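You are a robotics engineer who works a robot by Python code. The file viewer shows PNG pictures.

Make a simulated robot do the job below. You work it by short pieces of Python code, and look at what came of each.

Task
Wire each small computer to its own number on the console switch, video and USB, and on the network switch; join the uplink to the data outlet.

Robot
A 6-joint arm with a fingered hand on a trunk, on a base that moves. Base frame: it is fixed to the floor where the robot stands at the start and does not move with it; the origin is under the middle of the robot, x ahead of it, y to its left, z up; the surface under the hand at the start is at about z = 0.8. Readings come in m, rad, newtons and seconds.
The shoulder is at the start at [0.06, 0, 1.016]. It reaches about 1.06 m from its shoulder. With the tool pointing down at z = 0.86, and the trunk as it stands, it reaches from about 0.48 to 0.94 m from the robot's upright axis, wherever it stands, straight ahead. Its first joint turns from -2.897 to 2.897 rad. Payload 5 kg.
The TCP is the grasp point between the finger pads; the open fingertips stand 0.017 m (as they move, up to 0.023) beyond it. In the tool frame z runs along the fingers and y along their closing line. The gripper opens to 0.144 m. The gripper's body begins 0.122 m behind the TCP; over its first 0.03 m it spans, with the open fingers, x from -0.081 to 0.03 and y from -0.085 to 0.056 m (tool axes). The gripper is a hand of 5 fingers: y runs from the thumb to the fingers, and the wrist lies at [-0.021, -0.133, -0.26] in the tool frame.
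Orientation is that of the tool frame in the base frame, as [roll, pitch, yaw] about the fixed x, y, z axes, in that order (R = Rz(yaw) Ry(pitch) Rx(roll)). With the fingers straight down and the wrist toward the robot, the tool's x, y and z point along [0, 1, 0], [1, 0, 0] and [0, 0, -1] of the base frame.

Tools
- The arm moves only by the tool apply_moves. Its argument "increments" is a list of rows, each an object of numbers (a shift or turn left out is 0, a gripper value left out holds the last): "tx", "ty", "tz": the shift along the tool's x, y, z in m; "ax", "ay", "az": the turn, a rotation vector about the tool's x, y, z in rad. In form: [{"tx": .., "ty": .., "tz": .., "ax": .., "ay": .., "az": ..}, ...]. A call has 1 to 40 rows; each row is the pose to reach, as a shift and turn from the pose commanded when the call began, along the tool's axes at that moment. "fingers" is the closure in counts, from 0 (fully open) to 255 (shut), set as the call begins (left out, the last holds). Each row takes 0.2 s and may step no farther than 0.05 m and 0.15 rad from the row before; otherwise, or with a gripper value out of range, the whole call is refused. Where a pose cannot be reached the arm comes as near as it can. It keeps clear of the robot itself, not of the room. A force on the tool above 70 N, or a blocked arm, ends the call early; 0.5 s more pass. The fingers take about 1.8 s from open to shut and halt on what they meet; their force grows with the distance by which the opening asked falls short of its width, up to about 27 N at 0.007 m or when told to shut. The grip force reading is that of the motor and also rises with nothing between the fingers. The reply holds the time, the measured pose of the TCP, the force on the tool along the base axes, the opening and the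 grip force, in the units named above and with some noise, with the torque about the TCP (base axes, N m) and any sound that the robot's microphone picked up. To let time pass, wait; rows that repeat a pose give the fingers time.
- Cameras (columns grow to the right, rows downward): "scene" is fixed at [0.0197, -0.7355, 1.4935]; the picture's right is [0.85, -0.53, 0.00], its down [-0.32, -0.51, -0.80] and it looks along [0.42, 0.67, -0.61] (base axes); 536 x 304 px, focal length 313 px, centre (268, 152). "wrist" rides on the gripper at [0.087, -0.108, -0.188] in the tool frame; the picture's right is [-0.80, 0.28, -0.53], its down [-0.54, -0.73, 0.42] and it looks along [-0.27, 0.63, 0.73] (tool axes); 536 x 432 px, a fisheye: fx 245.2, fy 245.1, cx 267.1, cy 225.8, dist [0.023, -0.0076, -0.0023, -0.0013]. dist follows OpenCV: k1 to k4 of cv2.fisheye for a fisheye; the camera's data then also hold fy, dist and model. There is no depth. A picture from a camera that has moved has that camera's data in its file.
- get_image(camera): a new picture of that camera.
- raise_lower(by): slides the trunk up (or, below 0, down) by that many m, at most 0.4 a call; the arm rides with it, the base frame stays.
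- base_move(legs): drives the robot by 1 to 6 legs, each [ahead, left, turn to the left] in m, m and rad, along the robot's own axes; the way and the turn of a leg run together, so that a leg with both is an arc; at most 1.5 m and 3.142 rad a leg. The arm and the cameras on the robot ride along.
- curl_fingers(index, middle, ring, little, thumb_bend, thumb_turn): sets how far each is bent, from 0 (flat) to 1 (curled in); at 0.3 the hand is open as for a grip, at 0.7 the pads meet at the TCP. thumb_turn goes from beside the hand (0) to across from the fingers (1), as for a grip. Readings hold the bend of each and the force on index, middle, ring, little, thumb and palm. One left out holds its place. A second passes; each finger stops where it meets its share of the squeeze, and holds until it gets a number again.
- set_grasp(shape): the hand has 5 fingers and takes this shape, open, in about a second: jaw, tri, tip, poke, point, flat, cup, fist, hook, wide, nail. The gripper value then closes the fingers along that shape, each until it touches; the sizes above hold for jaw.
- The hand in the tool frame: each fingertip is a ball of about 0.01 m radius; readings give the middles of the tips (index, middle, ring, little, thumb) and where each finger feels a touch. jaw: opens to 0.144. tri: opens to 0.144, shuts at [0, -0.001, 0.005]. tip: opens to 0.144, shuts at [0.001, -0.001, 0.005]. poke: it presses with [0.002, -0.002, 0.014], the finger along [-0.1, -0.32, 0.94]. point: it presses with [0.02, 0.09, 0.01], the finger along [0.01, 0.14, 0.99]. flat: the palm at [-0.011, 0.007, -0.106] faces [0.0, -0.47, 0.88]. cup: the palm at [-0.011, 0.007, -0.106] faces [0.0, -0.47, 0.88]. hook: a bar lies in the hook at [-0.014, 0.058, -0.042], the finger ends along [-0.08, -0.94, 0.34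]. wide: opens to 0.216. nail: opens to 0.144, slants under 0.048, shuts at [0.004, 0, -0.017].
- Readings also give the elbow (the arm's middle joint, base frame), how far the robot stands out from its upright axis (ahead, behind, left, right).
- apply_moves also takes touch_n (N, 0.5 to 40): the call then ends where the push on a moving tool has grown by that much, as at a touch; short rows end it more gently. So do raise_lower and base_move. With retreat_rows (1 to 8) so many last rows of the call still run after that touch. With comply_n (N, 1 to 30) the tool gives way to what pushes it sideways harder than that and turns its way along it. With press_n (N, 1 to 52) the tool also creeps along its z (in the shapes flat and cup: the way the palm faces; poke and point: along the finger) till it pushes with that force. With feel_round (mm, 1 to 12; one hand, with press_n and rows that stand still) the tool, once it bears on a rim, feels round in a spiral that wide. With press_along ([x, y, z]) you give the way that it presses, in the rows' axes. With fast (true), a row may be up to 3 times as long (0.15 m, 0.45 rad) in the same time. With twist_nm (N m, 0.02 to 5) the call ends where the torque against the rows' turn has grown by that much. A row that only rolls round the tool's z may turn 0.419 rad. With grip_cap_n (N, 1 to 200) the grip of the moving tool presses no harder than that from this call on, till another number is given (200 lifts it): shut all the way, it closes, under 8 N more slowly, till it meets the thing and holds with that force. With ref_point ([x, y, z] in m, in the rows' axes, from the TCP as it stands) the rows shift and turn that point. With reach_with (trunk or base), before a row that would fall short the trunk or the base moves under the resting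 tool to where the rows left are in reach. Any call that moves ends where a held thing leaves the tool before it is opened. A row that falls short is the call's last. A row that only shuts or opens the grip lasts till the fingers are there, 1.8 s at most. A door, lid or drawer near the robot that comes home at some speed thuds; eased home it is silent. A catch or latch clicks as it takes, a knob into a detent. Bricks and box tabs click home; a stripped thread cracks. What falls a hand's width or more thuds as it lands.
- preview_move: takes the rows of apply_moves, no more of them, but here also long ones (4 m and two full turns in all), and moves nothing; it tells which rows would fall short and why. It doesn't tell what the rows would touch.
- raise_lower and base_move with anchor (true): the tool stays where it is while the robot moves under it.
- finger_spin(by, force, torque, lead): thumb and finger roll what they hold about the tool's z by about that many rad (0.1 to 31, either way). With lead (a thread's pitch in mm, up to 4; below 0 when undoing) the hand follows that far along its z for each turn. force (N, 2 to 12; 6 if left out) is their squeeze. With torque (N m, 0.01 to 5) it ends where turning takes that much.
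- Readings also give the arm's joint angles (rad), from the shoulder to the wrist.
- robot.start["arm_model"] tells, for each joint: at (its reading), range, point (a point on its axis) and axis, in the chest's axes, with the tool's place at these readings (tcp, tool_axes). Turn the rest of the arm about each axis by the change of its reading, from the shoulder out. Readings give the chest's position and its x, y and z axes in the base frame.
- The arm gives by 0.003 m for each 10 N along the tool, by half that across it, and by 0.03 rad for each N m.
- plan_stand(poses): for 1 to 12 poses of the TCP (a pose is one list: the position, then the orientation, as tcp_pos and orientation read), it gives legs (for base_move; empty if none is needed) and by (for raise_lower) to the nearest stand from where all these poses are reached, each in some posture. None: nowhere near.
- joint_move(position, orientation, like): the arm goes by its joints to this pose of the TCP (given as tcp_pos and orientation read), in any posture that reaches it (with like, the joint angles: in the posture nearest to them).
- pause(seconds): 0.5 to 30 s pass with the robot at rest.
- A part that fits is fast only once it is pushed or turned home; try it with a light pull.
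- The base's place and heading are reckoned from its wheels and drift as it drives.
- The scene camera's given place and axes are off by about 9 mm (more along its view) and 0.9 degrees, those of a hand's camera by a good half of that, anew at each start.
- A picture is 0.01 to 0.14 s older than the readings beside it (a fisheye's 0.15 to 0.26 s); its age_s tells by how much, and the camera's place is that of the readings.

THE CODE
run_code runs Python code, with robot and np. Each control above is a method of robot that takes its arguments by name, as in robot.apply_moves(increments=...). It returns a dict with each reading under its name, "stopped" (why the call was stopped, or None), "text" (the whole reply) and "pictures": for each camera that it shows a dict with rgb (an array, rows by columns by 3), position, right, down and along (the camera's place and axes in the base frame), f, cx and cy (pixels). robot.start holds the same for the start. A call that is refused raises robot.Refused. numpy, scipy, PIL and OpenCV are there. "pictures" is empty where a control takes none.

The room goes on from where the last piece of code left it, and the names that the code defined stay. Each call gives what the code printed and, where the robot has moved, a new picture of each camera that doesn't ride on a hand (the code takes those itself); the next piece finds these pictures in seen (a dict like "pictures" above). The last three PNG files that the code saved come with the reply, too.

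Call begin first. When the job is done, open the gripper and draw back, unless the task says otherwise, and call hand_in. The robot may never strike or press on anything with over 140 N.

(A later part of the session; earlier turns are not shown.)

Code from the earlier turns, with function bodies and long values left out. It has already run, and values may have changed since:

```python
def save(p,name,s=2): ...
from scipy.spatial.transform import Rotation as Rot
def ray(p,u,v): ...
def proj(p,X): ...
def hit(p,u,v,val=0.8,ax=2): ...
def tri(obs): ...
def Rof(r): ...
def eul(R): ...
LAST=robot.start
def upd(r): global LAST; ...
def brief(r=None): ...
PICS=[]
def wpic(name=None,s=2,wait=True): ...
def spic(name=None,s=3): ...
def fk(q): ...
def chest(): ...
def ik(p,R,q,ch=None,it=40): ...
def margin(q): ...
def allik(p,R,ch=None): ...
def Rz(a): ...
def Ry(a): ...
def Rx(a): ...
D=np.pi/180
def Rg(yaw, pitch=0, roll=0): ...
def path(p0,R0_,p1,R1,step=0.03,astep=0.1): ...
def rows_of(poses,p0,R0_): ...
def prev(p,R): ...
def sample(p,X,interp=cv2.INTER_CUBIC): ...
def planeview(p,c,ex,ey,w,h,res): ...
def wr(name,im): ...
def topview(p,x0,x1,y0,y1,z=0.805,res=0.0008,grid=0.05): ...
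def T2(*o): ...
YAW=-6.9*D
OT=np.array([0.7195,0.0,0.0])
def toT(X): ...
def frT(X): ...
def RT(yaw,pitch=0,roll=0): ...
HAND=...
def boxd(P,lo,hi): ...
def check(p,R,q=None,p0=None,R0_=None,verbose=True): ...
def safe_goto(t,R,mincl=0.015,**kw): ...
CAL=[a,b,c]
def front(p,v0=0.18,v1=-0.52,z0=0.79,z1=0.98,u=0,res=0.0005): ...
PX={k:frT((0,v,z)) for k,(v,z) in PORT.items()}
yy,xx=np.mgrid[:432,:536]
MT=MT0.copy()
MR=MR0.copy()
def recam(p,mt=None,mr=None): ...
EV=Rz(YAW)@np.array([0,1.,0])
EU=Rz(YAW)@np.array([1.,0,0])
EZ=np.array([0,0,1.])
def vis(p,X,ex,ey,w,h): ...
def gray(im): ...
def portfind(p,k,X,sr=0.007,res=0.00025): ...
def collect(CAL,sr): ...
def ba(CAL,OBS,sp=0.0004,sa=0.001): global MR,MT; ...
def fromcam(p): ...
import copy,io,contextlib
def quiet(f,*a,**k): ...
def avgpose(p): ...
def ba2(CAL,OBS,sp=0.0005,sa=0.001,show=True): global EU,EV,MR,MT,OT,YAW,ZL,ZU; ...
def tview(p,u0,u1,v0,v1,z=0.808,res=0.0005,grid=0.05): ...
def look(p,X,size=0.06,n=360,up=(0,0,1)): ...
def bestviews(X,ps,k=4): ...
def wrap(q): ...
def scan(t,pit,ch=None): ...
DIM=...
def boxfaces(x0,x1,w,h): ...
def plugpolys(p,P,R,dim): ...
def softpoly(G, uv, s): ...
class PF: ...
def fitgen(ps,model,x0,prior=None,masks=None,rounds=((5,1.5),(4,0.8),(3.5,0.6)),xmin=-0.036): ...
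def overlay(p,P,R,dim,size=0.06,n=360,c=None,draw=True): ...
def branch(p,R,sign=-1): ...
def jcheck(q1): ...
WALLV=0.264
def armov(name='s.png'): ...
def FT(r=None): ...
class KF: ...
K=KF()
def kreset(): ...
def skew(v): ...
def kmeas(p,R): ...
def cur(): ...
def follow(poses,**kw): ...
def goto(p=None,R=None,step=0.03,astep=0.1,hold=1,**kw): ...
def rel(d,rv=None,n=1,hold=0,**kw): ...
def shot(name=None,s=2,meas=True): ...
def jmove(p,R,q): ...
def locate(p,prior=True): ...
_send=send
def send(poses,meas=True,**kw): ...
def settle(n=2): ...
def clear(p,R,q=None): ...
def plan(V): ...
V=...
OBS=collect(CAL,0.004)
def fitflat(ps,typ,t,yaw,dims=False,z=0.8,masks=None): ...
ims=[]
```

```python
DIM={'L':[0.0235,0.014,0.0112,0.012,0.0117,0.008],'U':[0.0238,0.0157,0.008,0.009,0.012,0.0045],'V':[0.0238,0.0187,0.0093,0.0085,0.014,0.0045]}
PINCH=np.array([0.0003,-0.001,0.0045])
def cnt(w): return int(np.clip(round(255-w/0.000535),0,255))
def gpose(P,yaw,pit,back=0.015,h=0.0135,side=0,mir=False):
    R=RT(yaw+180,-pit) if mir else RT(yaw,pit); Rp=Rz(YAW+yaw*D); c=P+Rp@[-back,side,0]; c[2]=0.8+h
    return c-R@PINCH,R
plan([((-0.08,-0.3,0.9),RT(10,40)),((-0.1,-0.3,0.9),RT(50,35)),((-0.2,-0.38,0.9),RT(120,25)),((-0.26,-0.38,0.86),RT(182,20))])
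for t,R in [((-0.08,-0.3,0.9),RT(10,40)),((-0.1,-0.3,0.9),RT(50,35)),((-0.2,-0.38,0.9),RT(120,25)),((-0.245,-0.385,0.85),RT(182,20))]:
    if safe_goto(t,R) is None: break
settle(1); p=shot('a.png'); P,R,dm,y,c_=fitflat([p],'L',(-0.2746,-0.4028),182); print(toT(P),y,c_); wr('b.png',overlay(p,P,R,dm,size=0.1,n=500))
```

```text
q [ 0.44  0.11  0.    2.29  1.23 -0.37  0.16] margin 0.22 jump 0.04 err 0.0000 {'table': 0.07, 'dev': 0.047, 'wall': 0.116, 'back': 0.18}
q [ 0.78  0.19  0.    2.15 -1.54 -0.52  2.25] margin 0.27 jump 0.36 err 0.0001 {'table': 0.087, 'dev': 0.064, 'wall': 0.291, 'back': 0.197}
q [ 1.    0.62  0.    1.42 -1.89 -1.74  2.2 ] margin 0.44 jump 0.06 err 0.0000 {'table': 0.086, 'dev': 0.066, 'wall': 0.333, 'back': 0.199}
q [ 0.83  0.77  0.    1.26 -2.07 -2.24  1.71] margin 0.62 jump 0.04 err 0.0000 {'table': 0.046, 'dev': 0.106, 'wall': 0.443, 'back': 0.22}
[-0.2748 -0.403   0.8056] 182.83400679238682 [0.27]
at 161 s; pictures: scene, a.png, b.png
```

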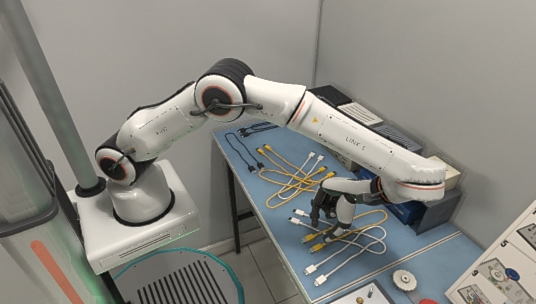

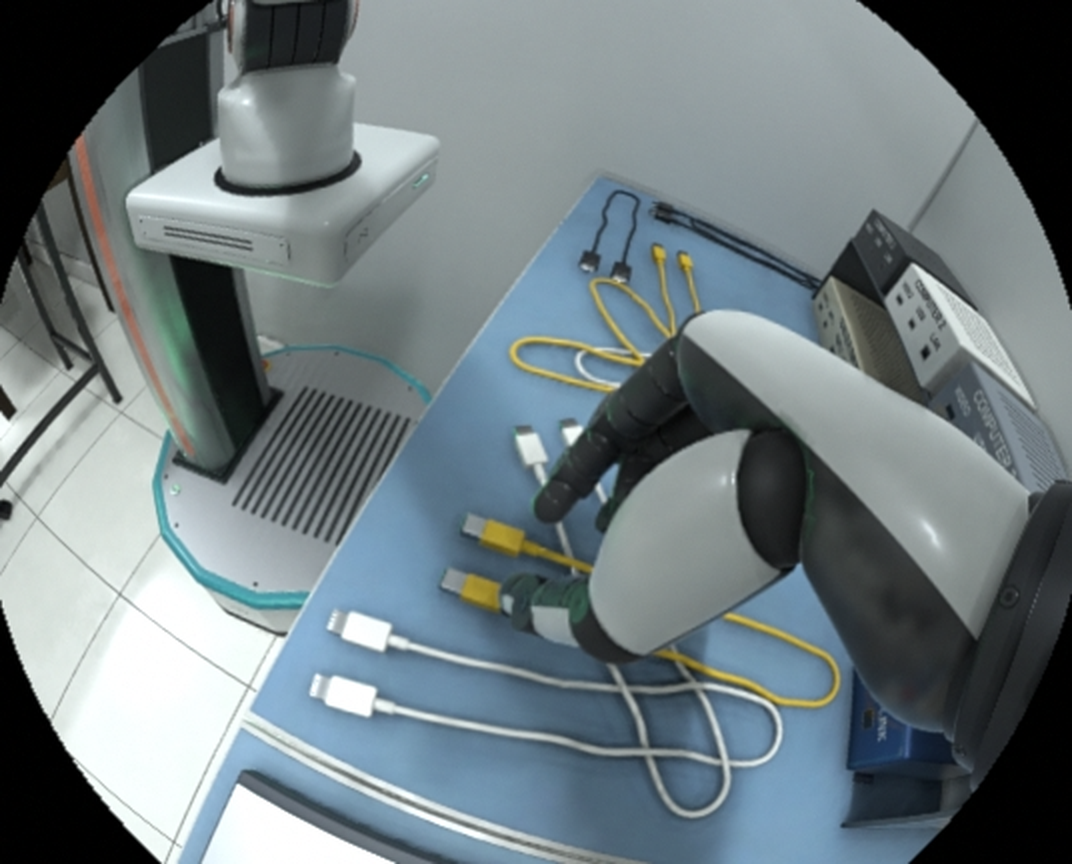

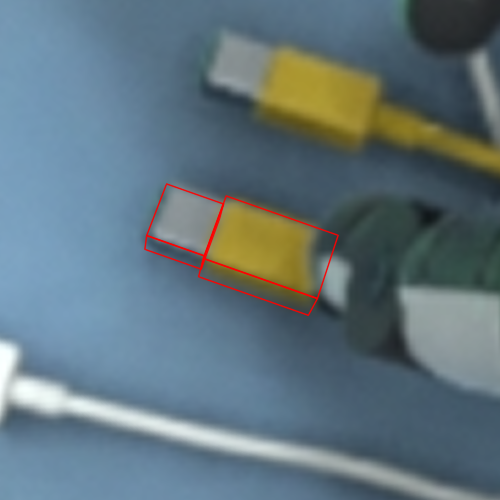

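```python
def tips(r=None): r=r or LAST; return np.array(r['fingertips'])[[0,4]]
def st(tag=''):
    print(tag,'T',toT(LAST['tcp_pos']),'F',np.round(FT(),1),'w',LAST['width'],'ff',[LAST['finger forces'][i] for i in (0,4)],'tips',np.round(tips()*1e3,1).tolist(),'touch',LAST.get('touch'),LAST['stopped'] or '')
P4=P;y4=y
g,Rgp=gpose(P,y,20)
goto(g+[0,0,0.02],Rgp,fingers=cnt(0.025)); st('above')
goto(g+[0,0,0.003],Rgp,step=0.006); st('near'); p=shot(); ims=[overlay(p,P,R,dm,size=0.1,n=450)]
goto(g+[0,0,-0.003],Rgp,step=0.0007,touch_n=2.5); st('touch')
rel((0,0,0),hold=2,fingers=255,grip_cap_n=12); st('closed'); p=shot(); ims.append(overlay(p,P,R,dm,size=0.1,n=450))
rel((0,0,0.012),n=3,hold=1); st('lifted'); p=shot(); ims.append(overlay(p,P+[0,0,0.012],R,dm,size=0.1,n=450)); wr('a.png',np.hstack(ims))
```

```text
above T [-0.2583 -0.4014  0.8366] F [-0.6  0.5 -0.8] w 0.0258 ff [0.1, 0.0] tips [[1.3, 17.1, 4.1], [1.2, -17.4, 3.3]] touch None 
near T [-0.2577 -0.4003  0.8201] F [ 0.1 -0.7 -0.6] w 0.0273 ff [0.0, 0.0] tips [[1.2, 21.8, 4.9], [-0.4, -24.0, 4.5]] touch None 
STOP stopped in row 4: the force on the tool changed by as much as was asked; the commanded pose now lies on the row's line, as far along as the tool got
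touch T [-0.2577 -0.4011  0.8181] F [-0.2  0.3  1.5] w 0.0279 ff [0.1, 1.2] tips [[1.2, 21.8, 4.9], [-0.4, -24.0, 4.5]] touch [None, None, None, None, [-0.008, -0.0262, 0.0156]] stopped in row 4: the force on the tool changed by as much as was asked; the commanded pose now lies on the row's line, as far along as the tool got
closed T [-0.2584 -0.401   0.819 ] F [ 0.2 -0.2  0.8] w 0.0109 ff [10.0, 9.7] tips [[0.3, 12.6, 4.8], [-0.2, -15.9, 4.3]] touch [[-0.0002, 0.006, 0.0062], None, None, None, [-0.0008, -0.008, 0.0074]] 
lifted T [-0.258  -0.4023  0.8299] F [-0.   0.2 -0.6] w 0.0104 ff [9.7, 9.4] tips [[0.3, 12.6, 4.8], [-0.2, -15.9, 4.3]] touch [[0.0001, 0.0059, 0.0066], None, None, None, [-0.0005, -0.0081, 0.0074]]
at 169 s; pictures: scene, a.png
```

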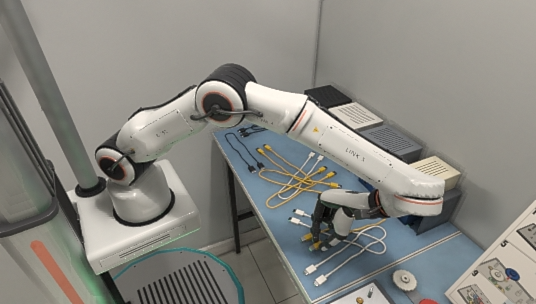

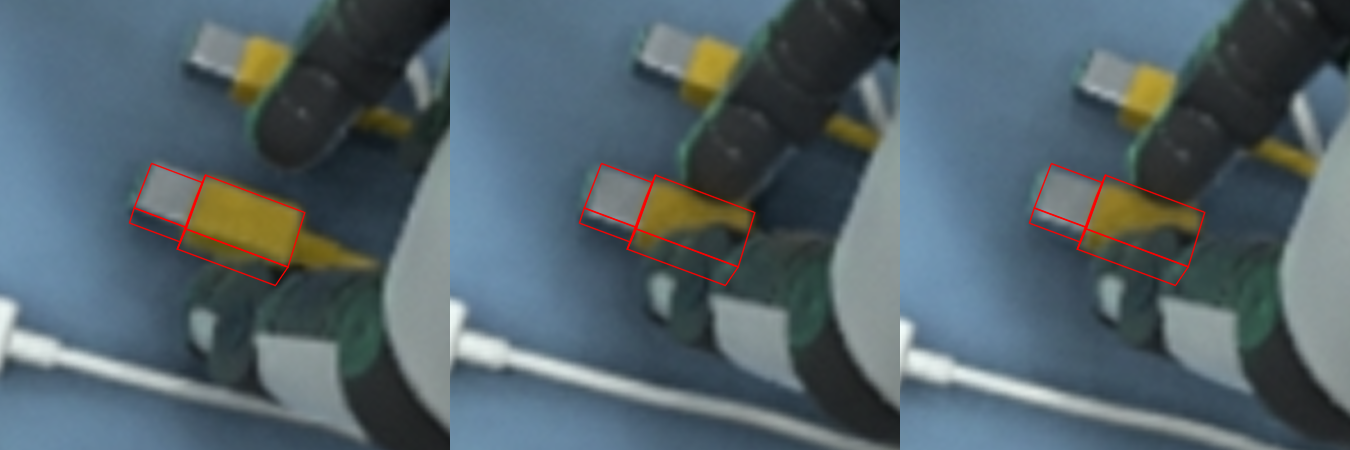

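```python
def segd(G,a,b):
    ab=b-a; t=np.clip(((G-a)@ab)/(ab@ab),0,1); return np.linalg.norm(G-a-t[...,None]*ab,axis=-1),t
GRID=np.stack([xx,yy],-1).astype(float)
def toolcam(p):
    q=dict(p); q['position']=MT.copy(); q['right'],q['down'],q['along']=MR.T; return q
def fingermask(p,index=True):
    q=toolcam(p); ti,tt=p['tips'][[0,4]]; m=np.zeros((432,536),bool)
    segs=[(tt,tt+[0,-0.014,-0.026],0.0118,0.0145),(tt+[0,-0.005,0.004],tt+[0,-0.009,0],0.0105,0.0105),(tt+[0,-0.014,-0.026],tt+[0,-0.03,-0.06],0.015,0.02)]
    if index: segs.append((ti+[0,0.001,-0.002],ti+[0.002,0.014,-0.022],0.0095,0.012))
    for a_,b_,r1,r2 in segs:
        d,t=segd(GRID,proj(q,a_),proj(q,b_)); m|=d<(r1/np.linalg.norm(a_-MT)*(1-t)+r2/np.linalg.norm(b_-MT)*t)*245+0.5
    return m
def contacts():
    t=LAST.get('touch')
    if not t or t[0] is None or t[4] is None: return None
    return np.array(t[0]),np.array(t[4])
def inhand(p,typ,Pt,Rt,draw=None,loose=1):
    # plug pose in the tool frame, from the picture and the two touch points
    q=toolcam(p); ct=contacts(); dm=np.array(DIM[typ]); c0=Pt+Rt@[-0.012,0,0]
    def model(x):
        R=Rt@Rot.from_rotvec(x[3:6]*0.04).as_matrix(); return c0+Rt@x[:3]/1e3+R@[0.012,0,0],R,dm
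    def prior(x):
        P,R,_=model(x); o=[x[0]/4,x[1]/3,x[2]/3,x[3]/2.0,x[4]/6,x[5]/3]; o=[v/loose for v in o]
        if ct is not None:
            for c_ in ct:
                l=R.T@(c_-P); o+=[(abs(l[1])-dm[1]/2)/0.0002,max(0,abs(l[2])-dm[2]/2)/0.0003]
                if EDGE[0]: o+=[(l[2]-dm[2]/2)/0.0003]
        return np.array(o)*PW[0]
    x,c_,sd=fitgen([q],model,np.zeros(6),prior=prior,masks=[fingermask(p)],rounds=((5,1.3),(4,0.8),(3.5,0.65)),xmin=-0.03); P,R,_=model(x)
    if draw is not None: draw.append(overlay(q,P,R,dm,size=0.06,n=360))
    return P,R,c_
EDGE=[True];PW=[1.0]
def showh(Pt,Rt,typ):
    nose=Pt+Rt@[DIM[typ][3],0,0]; e=Rot.from_matrix(np.diag([1.,-1,-1])@Rt).as_euler('xzy')/D
    ct=contacts(); print('  nose',np.round(nose*1e3,1),'roll %.1f yaw %.1f pitch %.1f'%tuple(e),'contacts in plug',None if ct is None else np.round([Rt.T@(c_-Pt)*1e3 for c_ in ct],1).tolist())
Pt0=K.R.T@(P4+[0,0,0.012]-K.p);Rt0=K.R.T@R; showh(Pt0,Rt0,'L'); ims=[]
Pt,Rt,c_=inhand(PICS[-1],'L',Pt0,Rt0,ims); showh(Pt,Rt,'L')
for cap in (20,200):
    rel((0,0,0),hold=4,fingers=255,grip_cap_n=cap); st(cap); shot(); Pt,Rt,c_=inhand(PICS[-1],'L',Pt,Rt,ims); showh(Pt,Rt,'L')
upd(robot.pause(seconds=5)); st('5s'); shot(); Pt,Rt,c_=inhand(PICS[-1],'L',Pt,Rt,ims); showh(Pt,Rt,'L')
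wr('a.png',np.hstack(ims))
```

```text
nose [22.8 -1.1 20.9] roll 0.1 yaw 0.3 pitch 19.9 contacts in plug [[-14.6, -7.4, 5.5], [-15.1, 6.9, 5.0]]
  nose [23.2 -3.4 20.3] roll -1.9 yaw 5.9 pitch 17.7 contacts in plug [[-15.4, -7.2, 5.6], [-14.5, 7.1, 5.6]]
20 T [-0.2581 -0.4022  0.8297] F [-0.1  0.1  0.1] w 0.0079 ff [15.6, 14.8] tips [[1.4, 12.5, 5.5], [-0.2, -14.4, 3.5]] touch [[-0.0001, 0.0061, 0.0081], None, None, None, [-0.001, -0.0076, 0.0081]] 
  nose [24.1 -0.9 20.6] roll 0.4 yaw 5.8 pitch 20.6 contacts in plug None
200 T [-0.2581 -0.4022  0.8298] F [ 0.5  0.5 -0.1] w 0.0 ff [0.1, 0.0] tips [[1.5, 5.8, 6.6], [0.3, -8.1, 3.8]] touch None stopped in row 1: the held thing left the tool; the commanded pose is now the measured one
  nose [23.5 -1.1 22.1] roll 4.6 yaw 6.7 pitch 25.5 contacts in plug None
5s T [-0.2581 -0.4022  0.8297] F [-0.1 -0.   0.1] w 0.0 ff [0.1, 0.0] tips [[2.0, 6.3, 6.5], [0.3, -8.1, 3.8]] touch None 
  nose [23.5 -1.7 21.9] roll 9.0 yaw 6.8 pitch 24.9 contacts in plug None
at 177 s; pictures: scene, a.png
```

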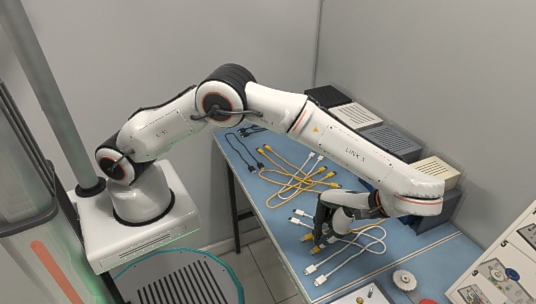

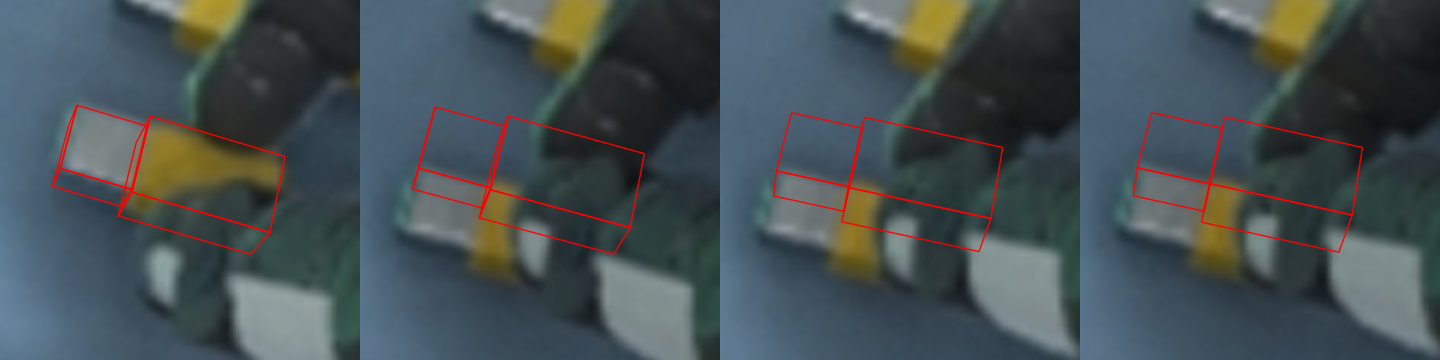

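```python
DIMV={'L':[0.0228,0.0134,0.0108,0.0118,0.0113,0.0078],'U':[0.0234,0.0152,0.0078,0.0085,0.0116,0.0044],'V':[0.0232,0.018,0.009,0.008,0.0136,0.0044]}
rel((0,0,0),hold=2,fingers=cnt(0.025),grip_cap_n=9)
safe_goto((-0.235,-0.375,0.855),RT(182,15)); settle(1); p=shot()
ims=[];PL={}
for n,t,y in [('a',(-0.2748,-0.403),182),('b',(-0.280,-0.367),182)]:
    P,R,dm,y,c_=fitflat([p],'L',t,y,masks=[fingermask(PICS[-1])]); print(toT(P),y,c_); PL[n]=(P,y); ims.append(overlay(p,P,R,dm,size=0.1,n=400))
wr('a.png',np.hstack(ims))
```

```text
[-0.2746 -0.4073  0.8056] 189.7928083968415 [0.13]
[-0.2772 -0.3632  0.8056] 181.92312958566202 [0.1]
at 182 s; pictures: scene, a.png
```

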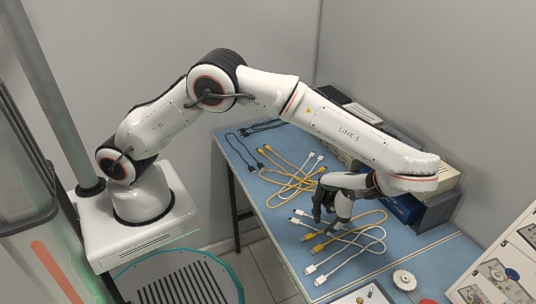

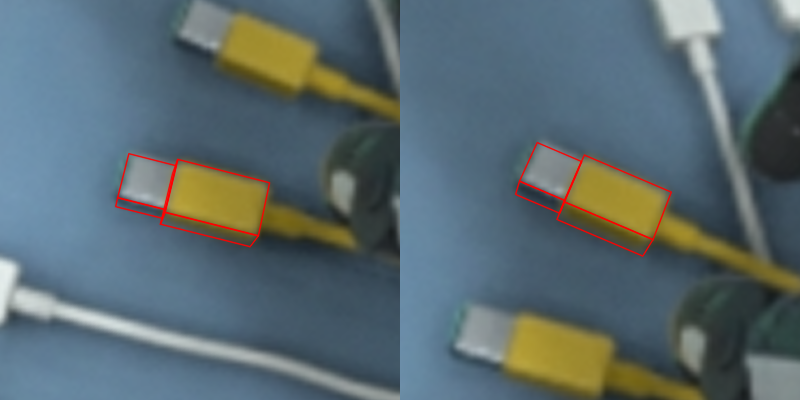

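```python
def pick_light(P,yaw,typ,pit=0,back=0.012,cap=6,op=0.009,side=0,mir=False,lift=0.018):
    g,Rp=gpose(P,yaw,pit,back=back,h=0.0116*np.cos(pit*D)+0.008*abs(np.sin(pit*D)),side=side,mir=mir)
    if safe_goto(toT(g+[0,0,0.025]),Rp,mincl=0.004,fingers=cnt(DIM[typ][1]+op),grip_cap_n=cap) is None: return None
    goto(g+[0,0,0.004],Rp,step=0.007,touch_n=4)
    with contextlib.redirect_stdout(io.StringIO()): goto(g+[0,0,-0.003],Rp,step=0.0007,touch_n=2.5)
    dz=LAST['tcp_pos'][2]-g[2]
    if dz>0.003: st('landed high %.4f'%dz); return None
    rel((0,0,-0.0004),hold=2,fingers=255,grip_cap_n=cap); rel((0,0,0),hold=2); st('closed')
    ct=contacts()
    if ct is None: return None
    Rpl=Rz(YAW+yaw*D); Pt=K.R.T@(P-K.p); Rt=K.R.T@Rpl; m=(ct[0]+ct[1])/2; Pt=Pt+Rt[:,1]*(Rt[:,1]@(m-Pt))
    if lift: rel((0,0,lift),n=4,hold=1); st('lifted')
    return (Pt,Rt) if contacts() is not None else None
def plug_to(Pw,Rw,H):
    R=Rw@H[1].T; return Pw-R@H[0],R
H=pick_light(*PL['a'],'L',pit=3); ims=[]
if H:
    p=shot(); ims.append(overlay(toolcam(p),*H,DIM['L'],size=0.08,n=400)); showh(*H,'L')
    Pb,yb=PL['b']; Rb=Rz(YAW+yb*D); Pw=Pb+[0,0,DIM['L'][2]]
    g,Rp=plug_to(Pw,Rb,H); goto(g+[0,0,0.006],Rp,step=0.01); settle(1); goto(g+[0,0,0.0003],Rp,step=0.002,hold=2); st('on')
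    p=shot(); ims.append(overlay(p,Pw,Rb,DIM['L'],size=0.08,n=400))
    rel((0,0,0),hold=3,fingers=cnt(0.024)); p=shot(); st('open'); ims.append(overlay(p,Pw,Rb,DIM['L'],size=0.08,n=400))
    wr('a.png',np.hstack(ims))
```

```text
closed T [-0.263  -0.4049  0.8179] F [0.  0.7 2.6] w 0.007 ff [7.9, 5.5] tips [[1.4, 12.8, 6.0], [-0.3, -16.5, 3.7]] touch [[0.0024, 0.008, 0.01], None, None, None, [-0.0004, -0.0092, 0.0075]] 
lifted T [-0.2634 -0.403   0.8353] F [ 0.1 -0.3 -0.5] w 0.007 ff [5.7, 5.5] tips [[1.4, 12.8, 6.0], [-0.3, -16.5, 3.7]] touch [[0.0005, 0.0048, 0.0067], None, None, None, [-0.0005, -0.0089, 0.0065]] 
  nose [23.3 -0.7 13.3] roll 0.3 yaw 0.1 pitch 2.9 contacts in plug [[-10.5, -5.4, 4.6], [-11.1, 8.3, 6.0]]
on T [-0.2648 -0.3611  0.8295] F [ 0.1 -0.1  0.1] w 0.0074 ff [5.7, 5.3] tips [[1.0, 13.8, 6.1], [0.9, -16.0, 3.7]] touch [[0.0018, 0.0064, 0.0075], None, None, None, [-0.0001, -0.0084, 0.0068]] 
open T [-0.2647 -0.3612  0.8296] F [ 0.1 -0.2 -0. ] w 0.0246 ff [0.1, 0.0] tips [[0.8, 23.3, 6.1], [-0.4, -24.1, 3.6]] touch None
at 198 s; pictures: scene, a.png
```

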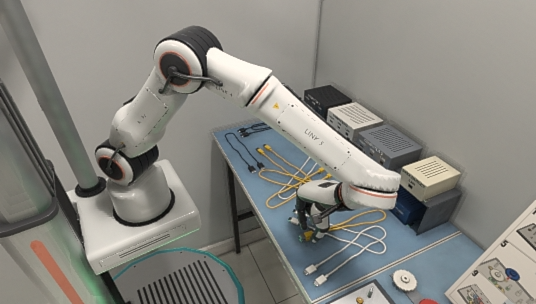

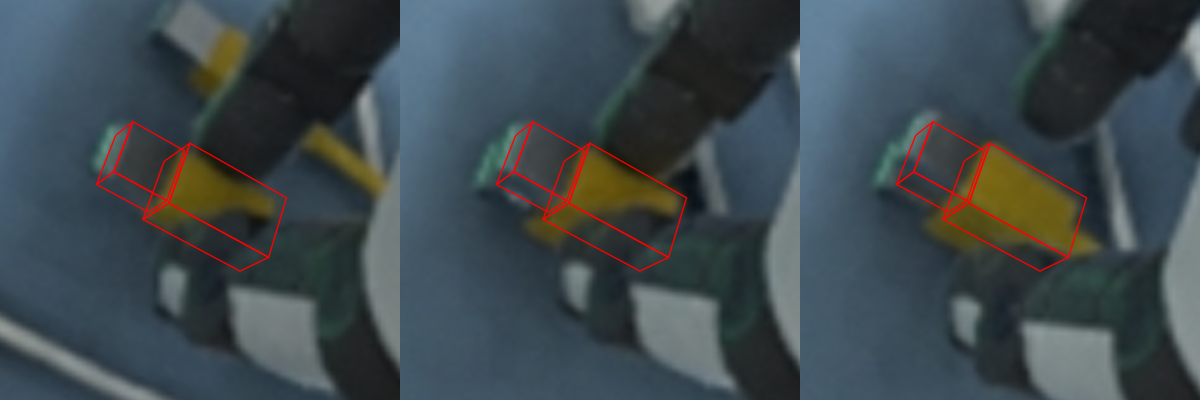

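```python
DIMT={k:list(v) for k,v in DIM.items()}
p=shot(); t=toT(Pw); P,R,dm,y,c_=fitflat([p],'L',t[:2],yb,z=0.8112,masks=[fingermask(PICS[-1])]); print(toT(P),y,c_,t,yb); ims=[overlay(p,P,R,dm,size=0.08,n=400)]
g,Rp=gpose(P,y,25,back=0.0155,h=0.0172)
goto(g+[0,0,0.003],Rp,step=0.005,astep=0.06); settle(1); goto(g,Rp); p=shot(); st('ready')
P,R,dm,y,c_=fitflat([p],'L',toT(P)[:2],y,z=0.8112,masks=[fingermask(PICS[-1])]); print(toT(P),y,c_); ims.append(overlay(p,P,R,dm,size=0.08,n=400))
wr('a.png',np.hstack(ims))
```

```text
[-0.2789 -0.3624  0.8168] 174.64980134143318 [0.16] [-0.2772 -0.3632  0.8168] 181.92312958566202
ready T [-0.2609 -0.3639  0.8209] F [-0.3  0.1 -0.2] w 0.0246 ff [0.0, 0.0] tips [[0.8, 23.3, 6.1], [-0.4, -24.1, 3.6]] touch None 
[-0.2789 -0.3619  0.8168] 175.9854609549543 [0.17]
at 202 s; pictures: scene, a.png
```

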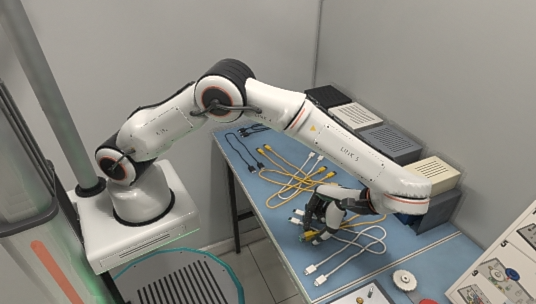

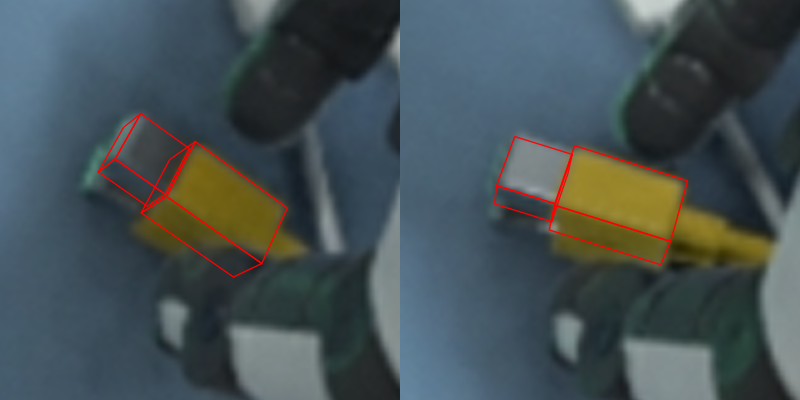

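```python
def inhand(p,typ,Pt,Rt,draw=None,sd=(2,1.5,1.0,2.5,10,4),usetips=True):
    # plug pose in the tool frame; sd: mm along/side/up of the pinched spot, deg roll/pitch/yaw
    q=toolcam(p); dm=np.array(DIMV[typ]); mid=p['tips'][[0,4]].mean(0); bk=-(Rt[:,0]@(mid-Pt)); c0=Pt-Rt[:,0]*bk
    def model(x):
        R=Rt@Rot.from_rotvec(x[3:6]*0.04).as_matrix(); return c0+Rt@x[:3]/1e3+R@[bk,0,0],R,dm
    def prior(x): return np.r_[x[:3]/sd[:3],x[3:]*0.04/D/sd[3:]]*0.7
    x,c_,s_=fitgen([q],model,np.zeros(6),prior=prior,masks=[fingermask(p)],rounds=((5,1.3),(4,0.8),(3.5,0.65)),xmin=-0.03); P,R,_=model(x)
    if draw is not None: draw.append(overlay(q,P,R,dm,size=0.06,n=330))
    return P,R,c_
rel((0,0,0),hold=2,fingers=255,grip_cap_n=6); rel((0,0,0),hold=2); st('closed'); p=shot()
H=(K.R.T@(P-K.p),K.R.T@R); showh(*H,'L'); ims=[]
H=inhand(PICS[-1],'L',*H,ims,sd=(2,2,0.3,1,0.5,4))[:2]; showh(*H,'L')
rel((0,0,0.012),n=3,hold=1); st('up'); shot(); H=inhand(PICS[-1],'L',*H,ims)[:2]; showh(*H,'L')
for cap in (14,200):
    rel((0,0,0),hold=4,fingers=255,grip_cap_n=cap); st(cap); shot(); H=inhand(PICS[-1],'L',*H,ims)[:2]; showh(*H,'L')
wr('a.png',np.hstack(ims))
```

```text
closed T [-0.2609 -0.364   0.8209] F [ 0.1 -0.1  0.1] w 0.0098 ff [5.8, 5.7] tips [[1.0, 14.0, 5.9], [0.5, -17.2, 4.9]] touch [[0.0018, 0.0063, 0.0061], None, None, None, [0.0002, -0.0088, 0.004]] 
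  nose [25.2 -0.7 16.1] roll -0.1 yaw 1.3 pitch 25.0 contacts in plug [[-14.7, -6.3, -1.2], [-15.2, 8.5, 0.1]]
  nose [25.3 -1.9 16.2] roll -0.5 yaw 3.1 pitch 25.1 contacts in plug [[-15.0, -6.7, -1.3], [-15.1, 8.1, 0.1]]
up T [-0.2628 -0.3638  0.8334] F [-0.1 -0.4 -0.1] w 0.0098 ff [5.7, 5.7] tips [[1.0, 14.0, 5.9], [0.5, -17.2, 4.9]] touch [[0.0005, 0.0062, 0.0061], None, None, None, [0.0, -0.0073, 0.0047]] 
  nose [24.6 -1.  17.2] roll -2.0 yaw 1.1 pitch 28.5 contacts in plug [[-13.8, -7.0, -1.4], [-15.9, 7.8, 0.0]]
14 T [-0.2628 -0.3637  0.8332] F [-0.1  0.1 -0.4] w 0.0088 ff [13.0, 13.0] tips [[1.0, 14.0, 5.9], [-0.4, -16.3, 4.1]] touch [[0.0009, 0.0069, 0.0063], None, None, None, [0.0, -0.0078, 0.0039]] 
  nose [24.3 -0.2 17.7] roll -2.8 yaw -0.1 pitch 30.3 contacts in plug [[-13.8, -6.8, -1.2], [-16.5, 6.3, -0.1]]
200 T [-0.2628 -0.3637  0.8332] F [ 0.   0.1 -0.2] w 0.0081 ff [24.6, 24.7] tips [[2.7, 12.8, 6.0], [0.4, -15.7, 4.0]] touch [[0.0033, 0.007, 0.0064], None, None, None, [0.0009, -0.0074, 0.0038]] 
  nose [24.6 -1.3 18.3] roll -4.0 yaw 3.2 pitch 32.1 contacts in plug [[-13.2, -6.7, -2.0], [-15.0, 6.7, 0.4]]
at 210 s; pictures: scene, a.png
```

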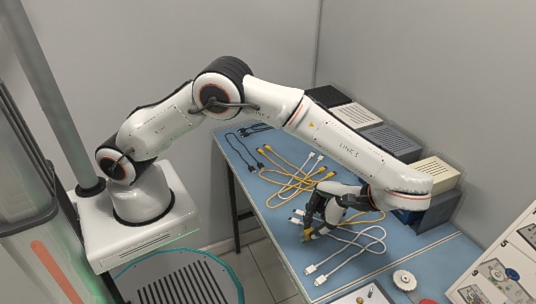

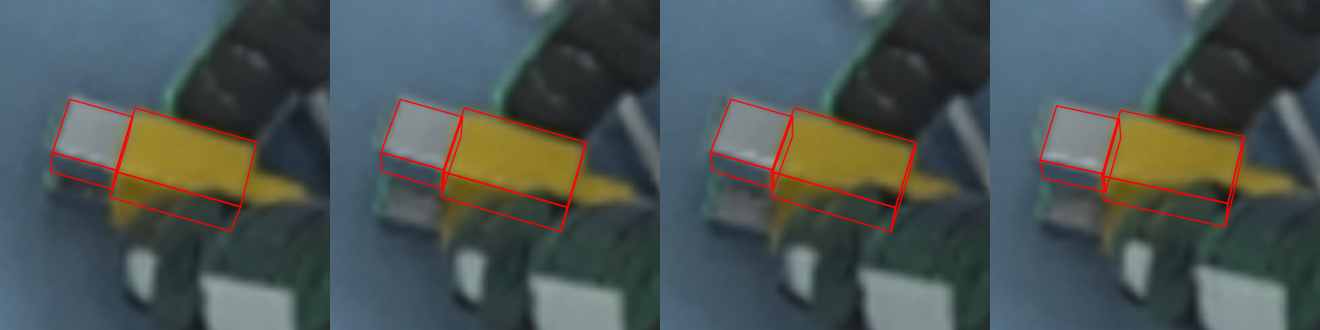

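```python
V=[((-0.25,-0.36,0.87),RT(176,25)),((-0.18,-0.36,0.88),RT(110,25)),((-0.11,-0.38,0.88),RT(50,35)),((-0.09,-0.40,0.87),RT(20,40)),((-0.08,-0.407,0.85),RT(0,28))]
plan(V); ims=[]; Hs=[]
for i,(t,R) in enumerate(V):
    r=safe_goto(t,R,step=0.02,astep=0.08)
    if r is None or r['stopped']: break
    if i in (0,2,4):
        shot('b.png'); st(); Hs.append(inhand(PICS[-1],'L',*H,ims)); showh(*Hs[-1][:2],'L')
wr('a.png',np.hstack(ims))
```

```text
q [ 0.81  0.79  0.    1.22 -1.98 -2.3   1.92] margin 0.56 jump 0.05 err 0.0000 {'table': 0.032, 'dev': 0.11, 'wall': 0.442, 'back': 0.204}
q [ 0.98  0.56  0.    1.57 -1.91 -1.5   2.16] margin 0.57 jump 0.04 err 0.0000 {'table': 0.057, 'dev': 0.096, 'wall': 0.434, 'back': 0.208}
q [ 0.93  0.33  0.    2.01 -1.57 -0.64  2.24] margin 0.55 jump 0.04 err 0.0000 {'table': 0.067, 'dev': 0.074, 'wall': 0.375, 'back': 0.207}
q [ 0.77  0.27  0.    2.18 -0.37 -0.28  1.37] margin 0.39 jump 0.20 err 0.0000 {'table': 0.057, 'dev': 0.072, 'wall': 0.346, 'back': 0.205}
q [ 0.55  0.34  0.    2.03  1.86 -0.48 -0.47] margin 0.40 jump 0.39 err 0.0001 {'table': 0.037, 'dev': 0.069, 'wall': 0.329, 'back': 0.194}
 T [-0.2483 -0.3615  0.8704] F [-0.1 -0.2  0. ] w 0.0081 ff [26.0, 26.2] tips [[2.4, 14.5, 5.3], [1.0, -14.5, 3.9]] touch [[0.0029, 0.0071, 0.0062], None, None, None, [0.0022, -0.007, 0.0036]] 
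  nose [25.3 -0.3 17.9] roll -5.6 yaw 1.9 pitch 30.8 contacts in plug [[-13.4, -6.4, -2.1], [-14.9, 7.5, 1.2]]
 T [-0.1118 -0.3809  0.8799] F [-0.4  0.2 -0. ] w 0.0074 ff [24.7, 24.7] tips [[3.0, 12.7, 5.7], [2.8, -15.6, 3.9]] touch [[0.0029, 0.0066, 0.006], None, None, None, [0.0029, -0.007, 0.0043]] 
  nose [26.   2.  18.3] roll -3.1 yaw -2.3 pitch 30.7 contacts in plug [[-13.9, -5.6, -1.5], [-15.3, 7.9, 0.7]]
 T [-0.08   -0.4074  0.8516] F [ 0.1  0.2 -0. ] w 0.007 ff [24.5, 24.6] tips [[3.0, 12.7, 5.7], [2.6, -15.3, 4.4]] touch [[0.0027, 0.0064, 0.006], None, None, None, [0.0019, -0.0064, 0.0037]] 
  nose [25.   2.1 19.5] roll -5.1 yaw -1.8 pitch 33.9 contacts in plug [[-13.9, -4.9, -1.7], [-16.3, 7.6, 0.9]]
at 224 s; pictures: scene, b.png, a.png
```

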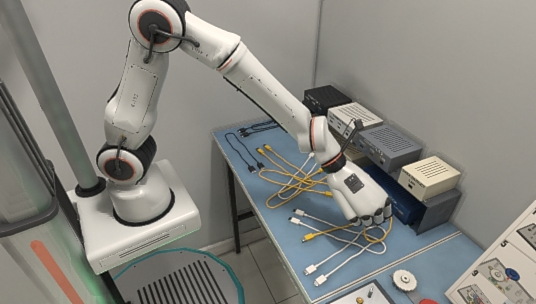

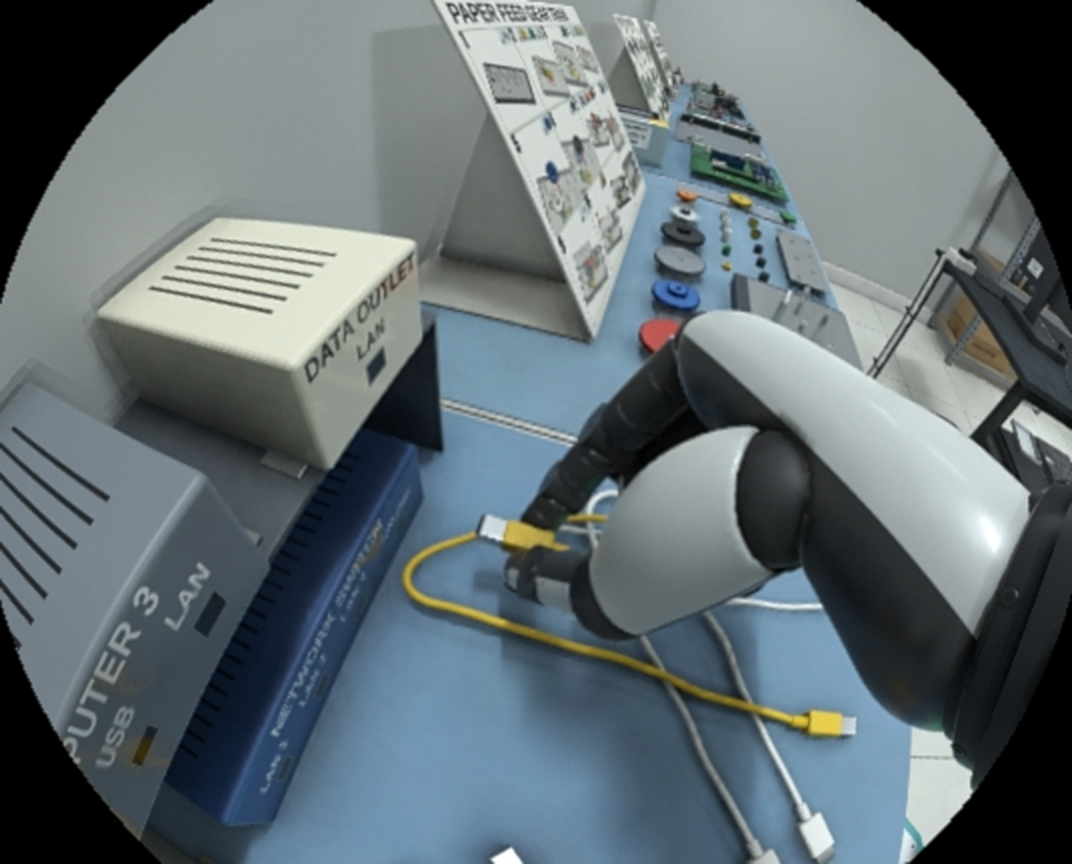

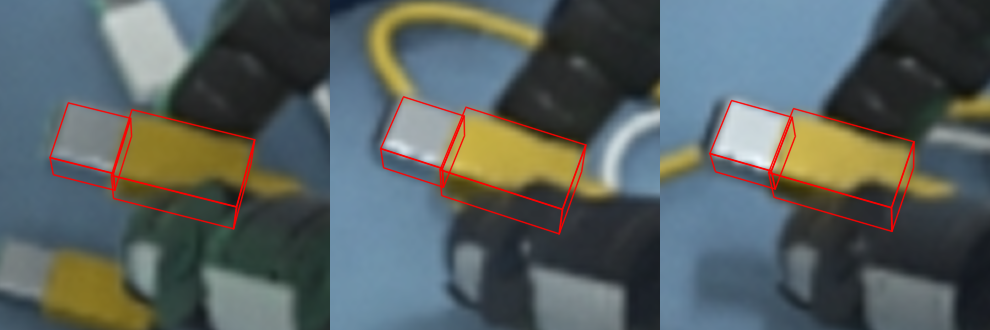

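```python
def shot(name=None,s=2,meas=True):
    p=wpic(name,s); fromcam(p); p['tcp_c']=p['tcp'];p['R_c']=p['R']; free=np.linalg.norm(FT())<2; p['ct']=contacts()
    if meas and free: kmeas(p['tcp'],p['R'])
    if free: p['tcp'],p['R']=cur()
    else: p['R']=Rot.from_matrix([p['R'],p['R_r']]).mean().as_matrix(); p['tcp']=(p['tcp']+p['tcp_r'])/2
    return recam(p)
def inhand(ps,typ,Pt,Rt,draw=None,sd=(3,0.5,1.5,2.5,8,5),init=None):
    # plug pose in the tool frame; prior: pinched spot (mm along/side/up) and deg roll/pitch/yaw
    qs=[toolcam(p) for p in ps]; dm=np.array(DIMV[typ]); sd=np.array(sd,float)
    mid=np.mean([p['tips'][[0,4]].mean(0)+[0,0.0006,0] for p in ps]+[np.mean(p['ct'],0) for p in ps if p.get('ct') is not None],0)
    bk=-(Rt[:,0]@(mid-Pt)); c0=Pt-Rt[:,0]*bk; c0=c0+Rt[:,1]*(Rt[:,1]@(mid-c0))
    def model(x):
        R=Rt@Rot.from_rotvec(x[3:6]*0.04).as_matrix(); return c0+Rt@x[:3]/1e3+R@[bk,0,0],R,dm
    def prior(x): return np.r_[x[:3]/sd[:3],x[3:]*0.04/D/sd[3:]]*1.0*np.sqrt(len(ps))
    x,c_,s_=fitgen(qs,model,np.zeros(6) if init is None else init,prior=prior,masks=[fingermask(p) for p in ps],rounds=((6,1.6),(5,1.1),(4,0.8),(3.5,0.65)),xmin=-0.03); P,R,_=model(x)
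    if draw is not None: draw+=[overlay(q,P,R,dm,size=0.06,n=330) for q in qs]
    return P,R
H0=(np.array([0.0253,-0.0006,0.0162])-RT(0,25).T@EU*0.012,RT(0,25).T@Rz(YAW)); showh(*H0,'L')
def at_port(k,H,typ,gap,dv=0,dz=0):
    return plug_to(PX[k]+EU*(-gap-DIM[typ][3])+EV*dv+EZ*dz,Rz(YAW),H)
H=inhand([PICS[-1]],'L',*H0); showh(*H,'L'); n0=len(PICS)
for gap,dz in [(0.035,0.02),(0.035,0.002),(0.008,0.002)]:
    g,Rp=at_port('UP',H,'L',gap,0,dz); safe_goto(toT(g),Rp,mincl=0.003,step=0.01); shot(); showh(*inhand([PICS[-1]],'L',*H0),'L')
ims=[]; H=inhand(PICS[n0-1:],'L',*H0,ims); showh(*H,'L'); wr('a.png',np.hstack(ims))
```

```text
nose [25.3 -0.6 16.2] roll 0.0 yaw 0.0 pitch 25.0 contacts in plug [[-12.8, -7.0, -0.3], [-14.5, 5.8, 1.4]]
  nose [25.7  0.8 17.6] roll -1.8 yaw -2.0 pitch 33.5 contacts in plug [[-13.4, -6.4, -3.3], [-15.7, 6.3, -1.4]]
  nose [29.4 -2.4 12.6] roll -1.2 yaw 6.5 pitch 18.0 contacts in plug [[-15.9, -6.5, -2.1], [-16.2, 7.5, -0.2]]
  nose [26.4  0.2 16.6] roll -2.7 yaw -0.3 pitch 31.9 contacts in plug [[-13.9, -6.7, -3.7], [-15.9, 7.6, -1.4]]
  nose [26.5  0.2 16.5] roll -2.6 yaw -0.4 pitch 31.3 contacts in plug [[-13.3, -6.8, -2.5], [-15.6, 7.9, -2.0]]
  nose [29.4 -2.7 12.2] roll -1.4 yaw 6.6 pitch 18.2 contacts in plug [[-15.5, -6.5, -1.6], [-16.0, 8.4, -0.9]]
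at 229 s; pictures: scene, a.png
```

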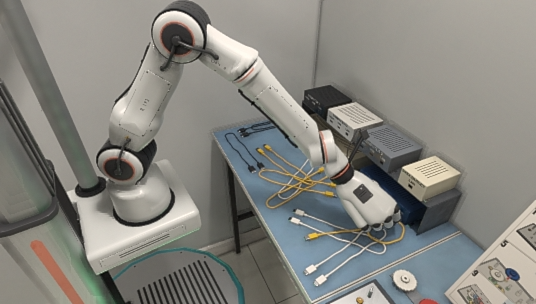

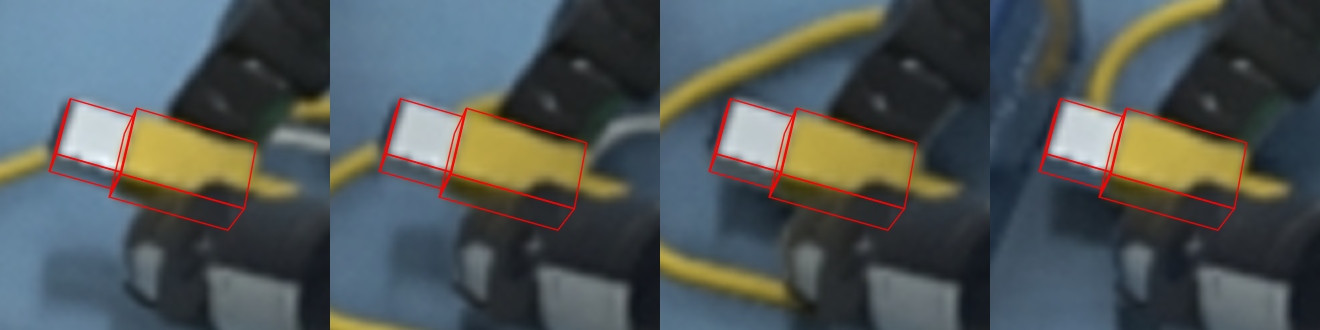

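```python
H0=(H0[0]+[0.002,0,-0.001],RT(0,24).T@Rz(YAW))
H=inhand(PICS[n0-1:],'L',*H0,sd=(2,0.5,0.5,1.5,0.7,6)); showh(*H,'L')
def nosepos(k,H,typ,r=None):
    r=r or LAST; return (np.array(r['tcp_pos'])+Rof(r)@(H[0]+H[1]@[DIM[typ][3],0,0])-PX[k])@Rz(YAW)*1e3
def nosecmd(k,H,typ): return (K.p+K.R@(H[0]+H[1]@[DIM[typ][3],0,0])-PX[k])@Rz(YAW)*1e3
g,Rp=at_port('UP',H,'L',0.004); goto(g,Rp,step=0.003,astep=0.04); settle(3); goto(g,Rp); shot()
for i in range(14):
    rel((0.0008,0,0),hold=2); print(np.round(nosecmd('UP',H,'L'),1),np.round(nosepos('UP',H,'L'),1),np.round(FT(),1),LAST['torque'],[l for l in LAST['text'].split('\n') if 'sound' in l or 'hear' in l])
    if FT()[0]<-4: break
p=shot('b.png'); wr('a.png',overlay(toolcam(p),*H,DIMV['L'],size=0.08,n=480))
```

```text
nose [27.6 -1.  14.8] roll -1.0 yaw 3.1 pitch 24.2 contacts in plug [[-14.2, -6.5, -1.2], [-15.5, 8.3, -0.8]]
[-3.3  0.  -0.1] [-4.1  0.  -0.1] [ 0.2 -0.2 -0.2] [-0.01, 0.0, 0.01] []
[-2.6  0.  -0.1] [-3.1 -0.4 -0.3] [ 0.  -0.3  0.1] [-0.01, -0.03, -0.04] []
[-1.8 -0.  -0.1] [-2.  -0.4 -0.4] [ 0.1  0.1 -0.1] [0.02, 0.03, 0.0] []
[-1.  -0.1 -0.2] [-1.3 -0.8 -0.3] [-0.2 -0.4 -0.1] [0.01, 0.03, 0.04] []
[-0.2 -0.1 -0.2] [-0.1 -0.1 -0.5] [-0.5  0.5 -0.3] [0.0, 0.01, -0.03] []
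[ 0.6 -0.1 -0.2] [ 0.5 -0.2 -0.7] [-1.1  1.  -0.5] [-0.05, 0.02, 0.02] []
[ 1.3 -0.1 -0.3] [ 0.5 -0.2 -0.6] [-1.2  0.6 -0.5] [0.0, 0.04, 0.01] []
[ 2.  -0.1 -0.2] [ 1.3 -0.1  0.7] [-2.3 -0.1 -0.4] [-0.02, 0.06, -0.03] []
[ 2.8 -0.1 -0.2] [ 1.4 -0.2  0.6] [-3.3  0.8 -0.4] [0.0, 0.03, 0.01] []
[ 3.6 -0.1 -0.2] [ 2.4 -0.2 -0.4] [-3.6  1.1 -0.4] [-0.03, 0.03, -0.03] []
[ 4.4 -0.1 -0.2] [ 2.  -0.6 -0.3] [-4.6  1.  -0.5] [0.0, 0.02, 0.03] []
at 243 s; pictures: scene, b.png, a.png
```

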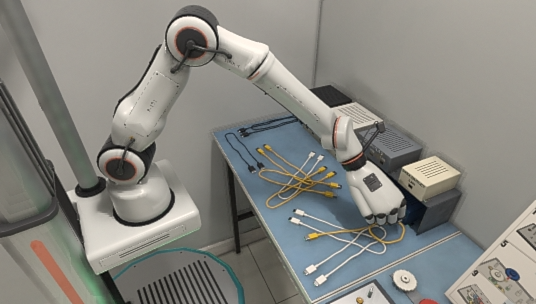

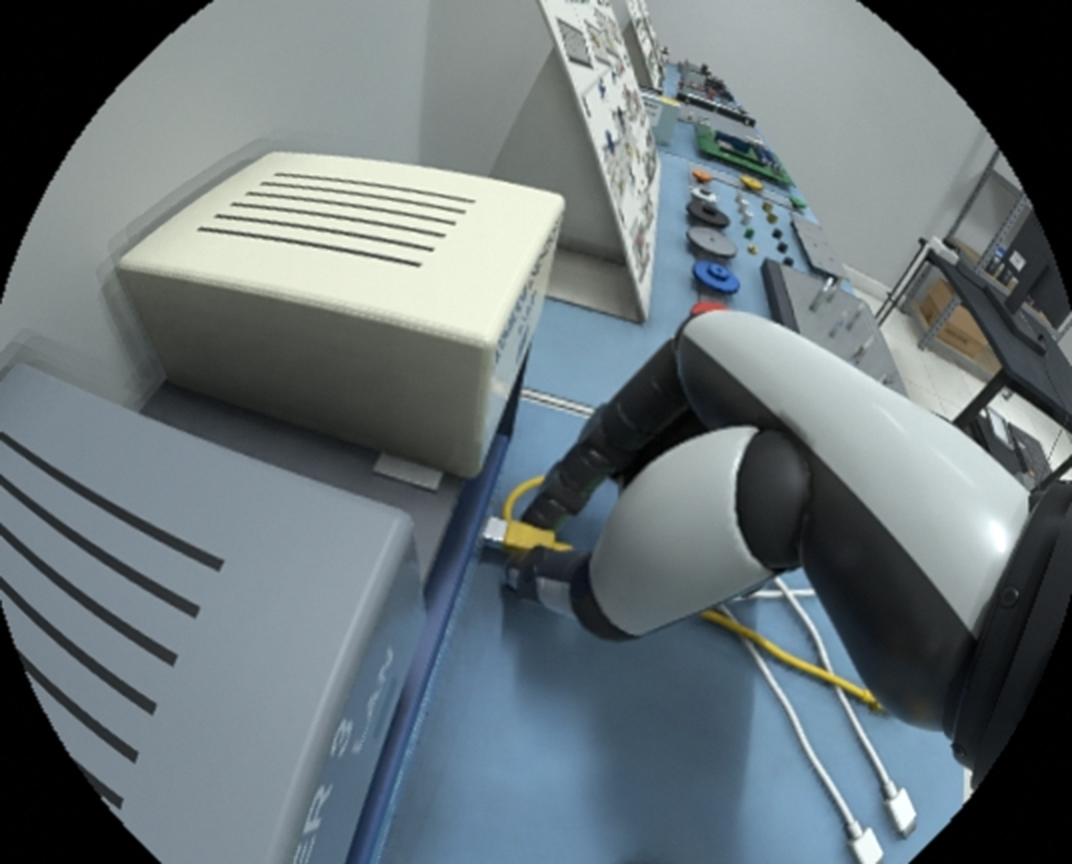

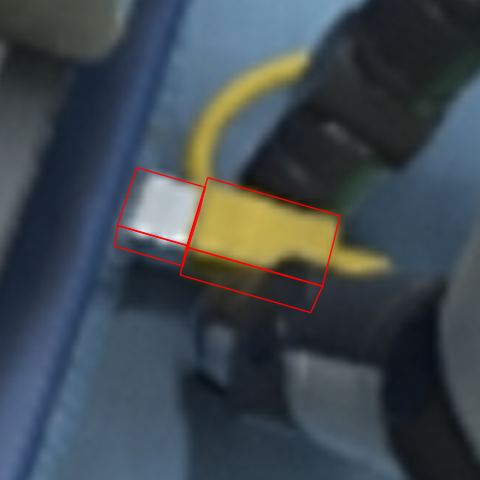

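```python
rel((-0.004,0,0),n=2,hold=1); st()
pa=(K.R.T@EU).tolist()
r=rel((0,0,0),hold=3,press_n=10,press_along=pa,feel_round=3); print(r['text']); print(nosepos('UP',H,'L'))
p=shot(); wr('a.png',overlay(toolcam(p),*H,DIMV['L'],size=0.08,n=480))
```

```text
T [-0.0293 -0.407   0.8217] F [ 1.8 -0.2  0.1] w 0.0073 ff [24.7, 25.5] tips [[3.0, 12.7, 5.7], [2.4, -15.5, 3.5]] touch [[0.0028, 0.0058, 0.0059], None, None, None, [0.0027, -0.0068, 0.0043]] 
time: 260.2
tcp_pos: [0.6424, -0.4016, 0.8232]
orientation: [-3.113, -0.408, -0.205]
force: [-3.6, 1.5, -0.8]
mean force: [-5.74, 0.88, -0.07]
torque: [0.03, 0.04, 0.04]
width: 0.0068
finger_force: 27.1
shape: tip
bend: [0.68, 1.0, 1.0, 1.0, 0.68, 1.0]
finger forces: [24.4, 0.0, 0.0, 0.0, 25.5, 0.0]
fingertips: [[0.003, 0.0127, 0.0057], [-0.0121, -0.0028, -0.0827], [-0.0361, -0.0067, -0.093], [-0.0518, -0.0081, -0.0998], [0.0013, -0.0137, 0.0041]]
touch: [[0.0026, 0.0065, 0.0052], -, -, -, [0.002, -0.0073, 0.0042]]
joint angles: [0.48, 0.536, 0.0, 1.761, 2.224, -0.649, -0.677]
elbow: [0.2487, -0.1008, 1.3029]
joints allow a turn about the tool's z of: [0.524, -0.349]
the tool went since the first touch: [0.0075, -0.0014, 0.0009]
trunk travel left (down, up): [-0.425, 0.165]
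robot x, y, heading: [0.0016, -0.0021, -0.0]
stands out: [0.68, 0.319, 0.319, 0.455]
chest position: [0.0019, 0.0001, 1.0167]
chest axes: [[1.0, 0.0001, -0.001], [-0.0001, 1.0, 0.0004], [0.001, -0.0004, 1.0]]
heard: snap
stopped in row 4: it sank and bears again, or is held from two sides; the commanded pose is now the measured one
[11.116  -1.631   1.3204]
at 261 s; pictures: scene, a.png
```

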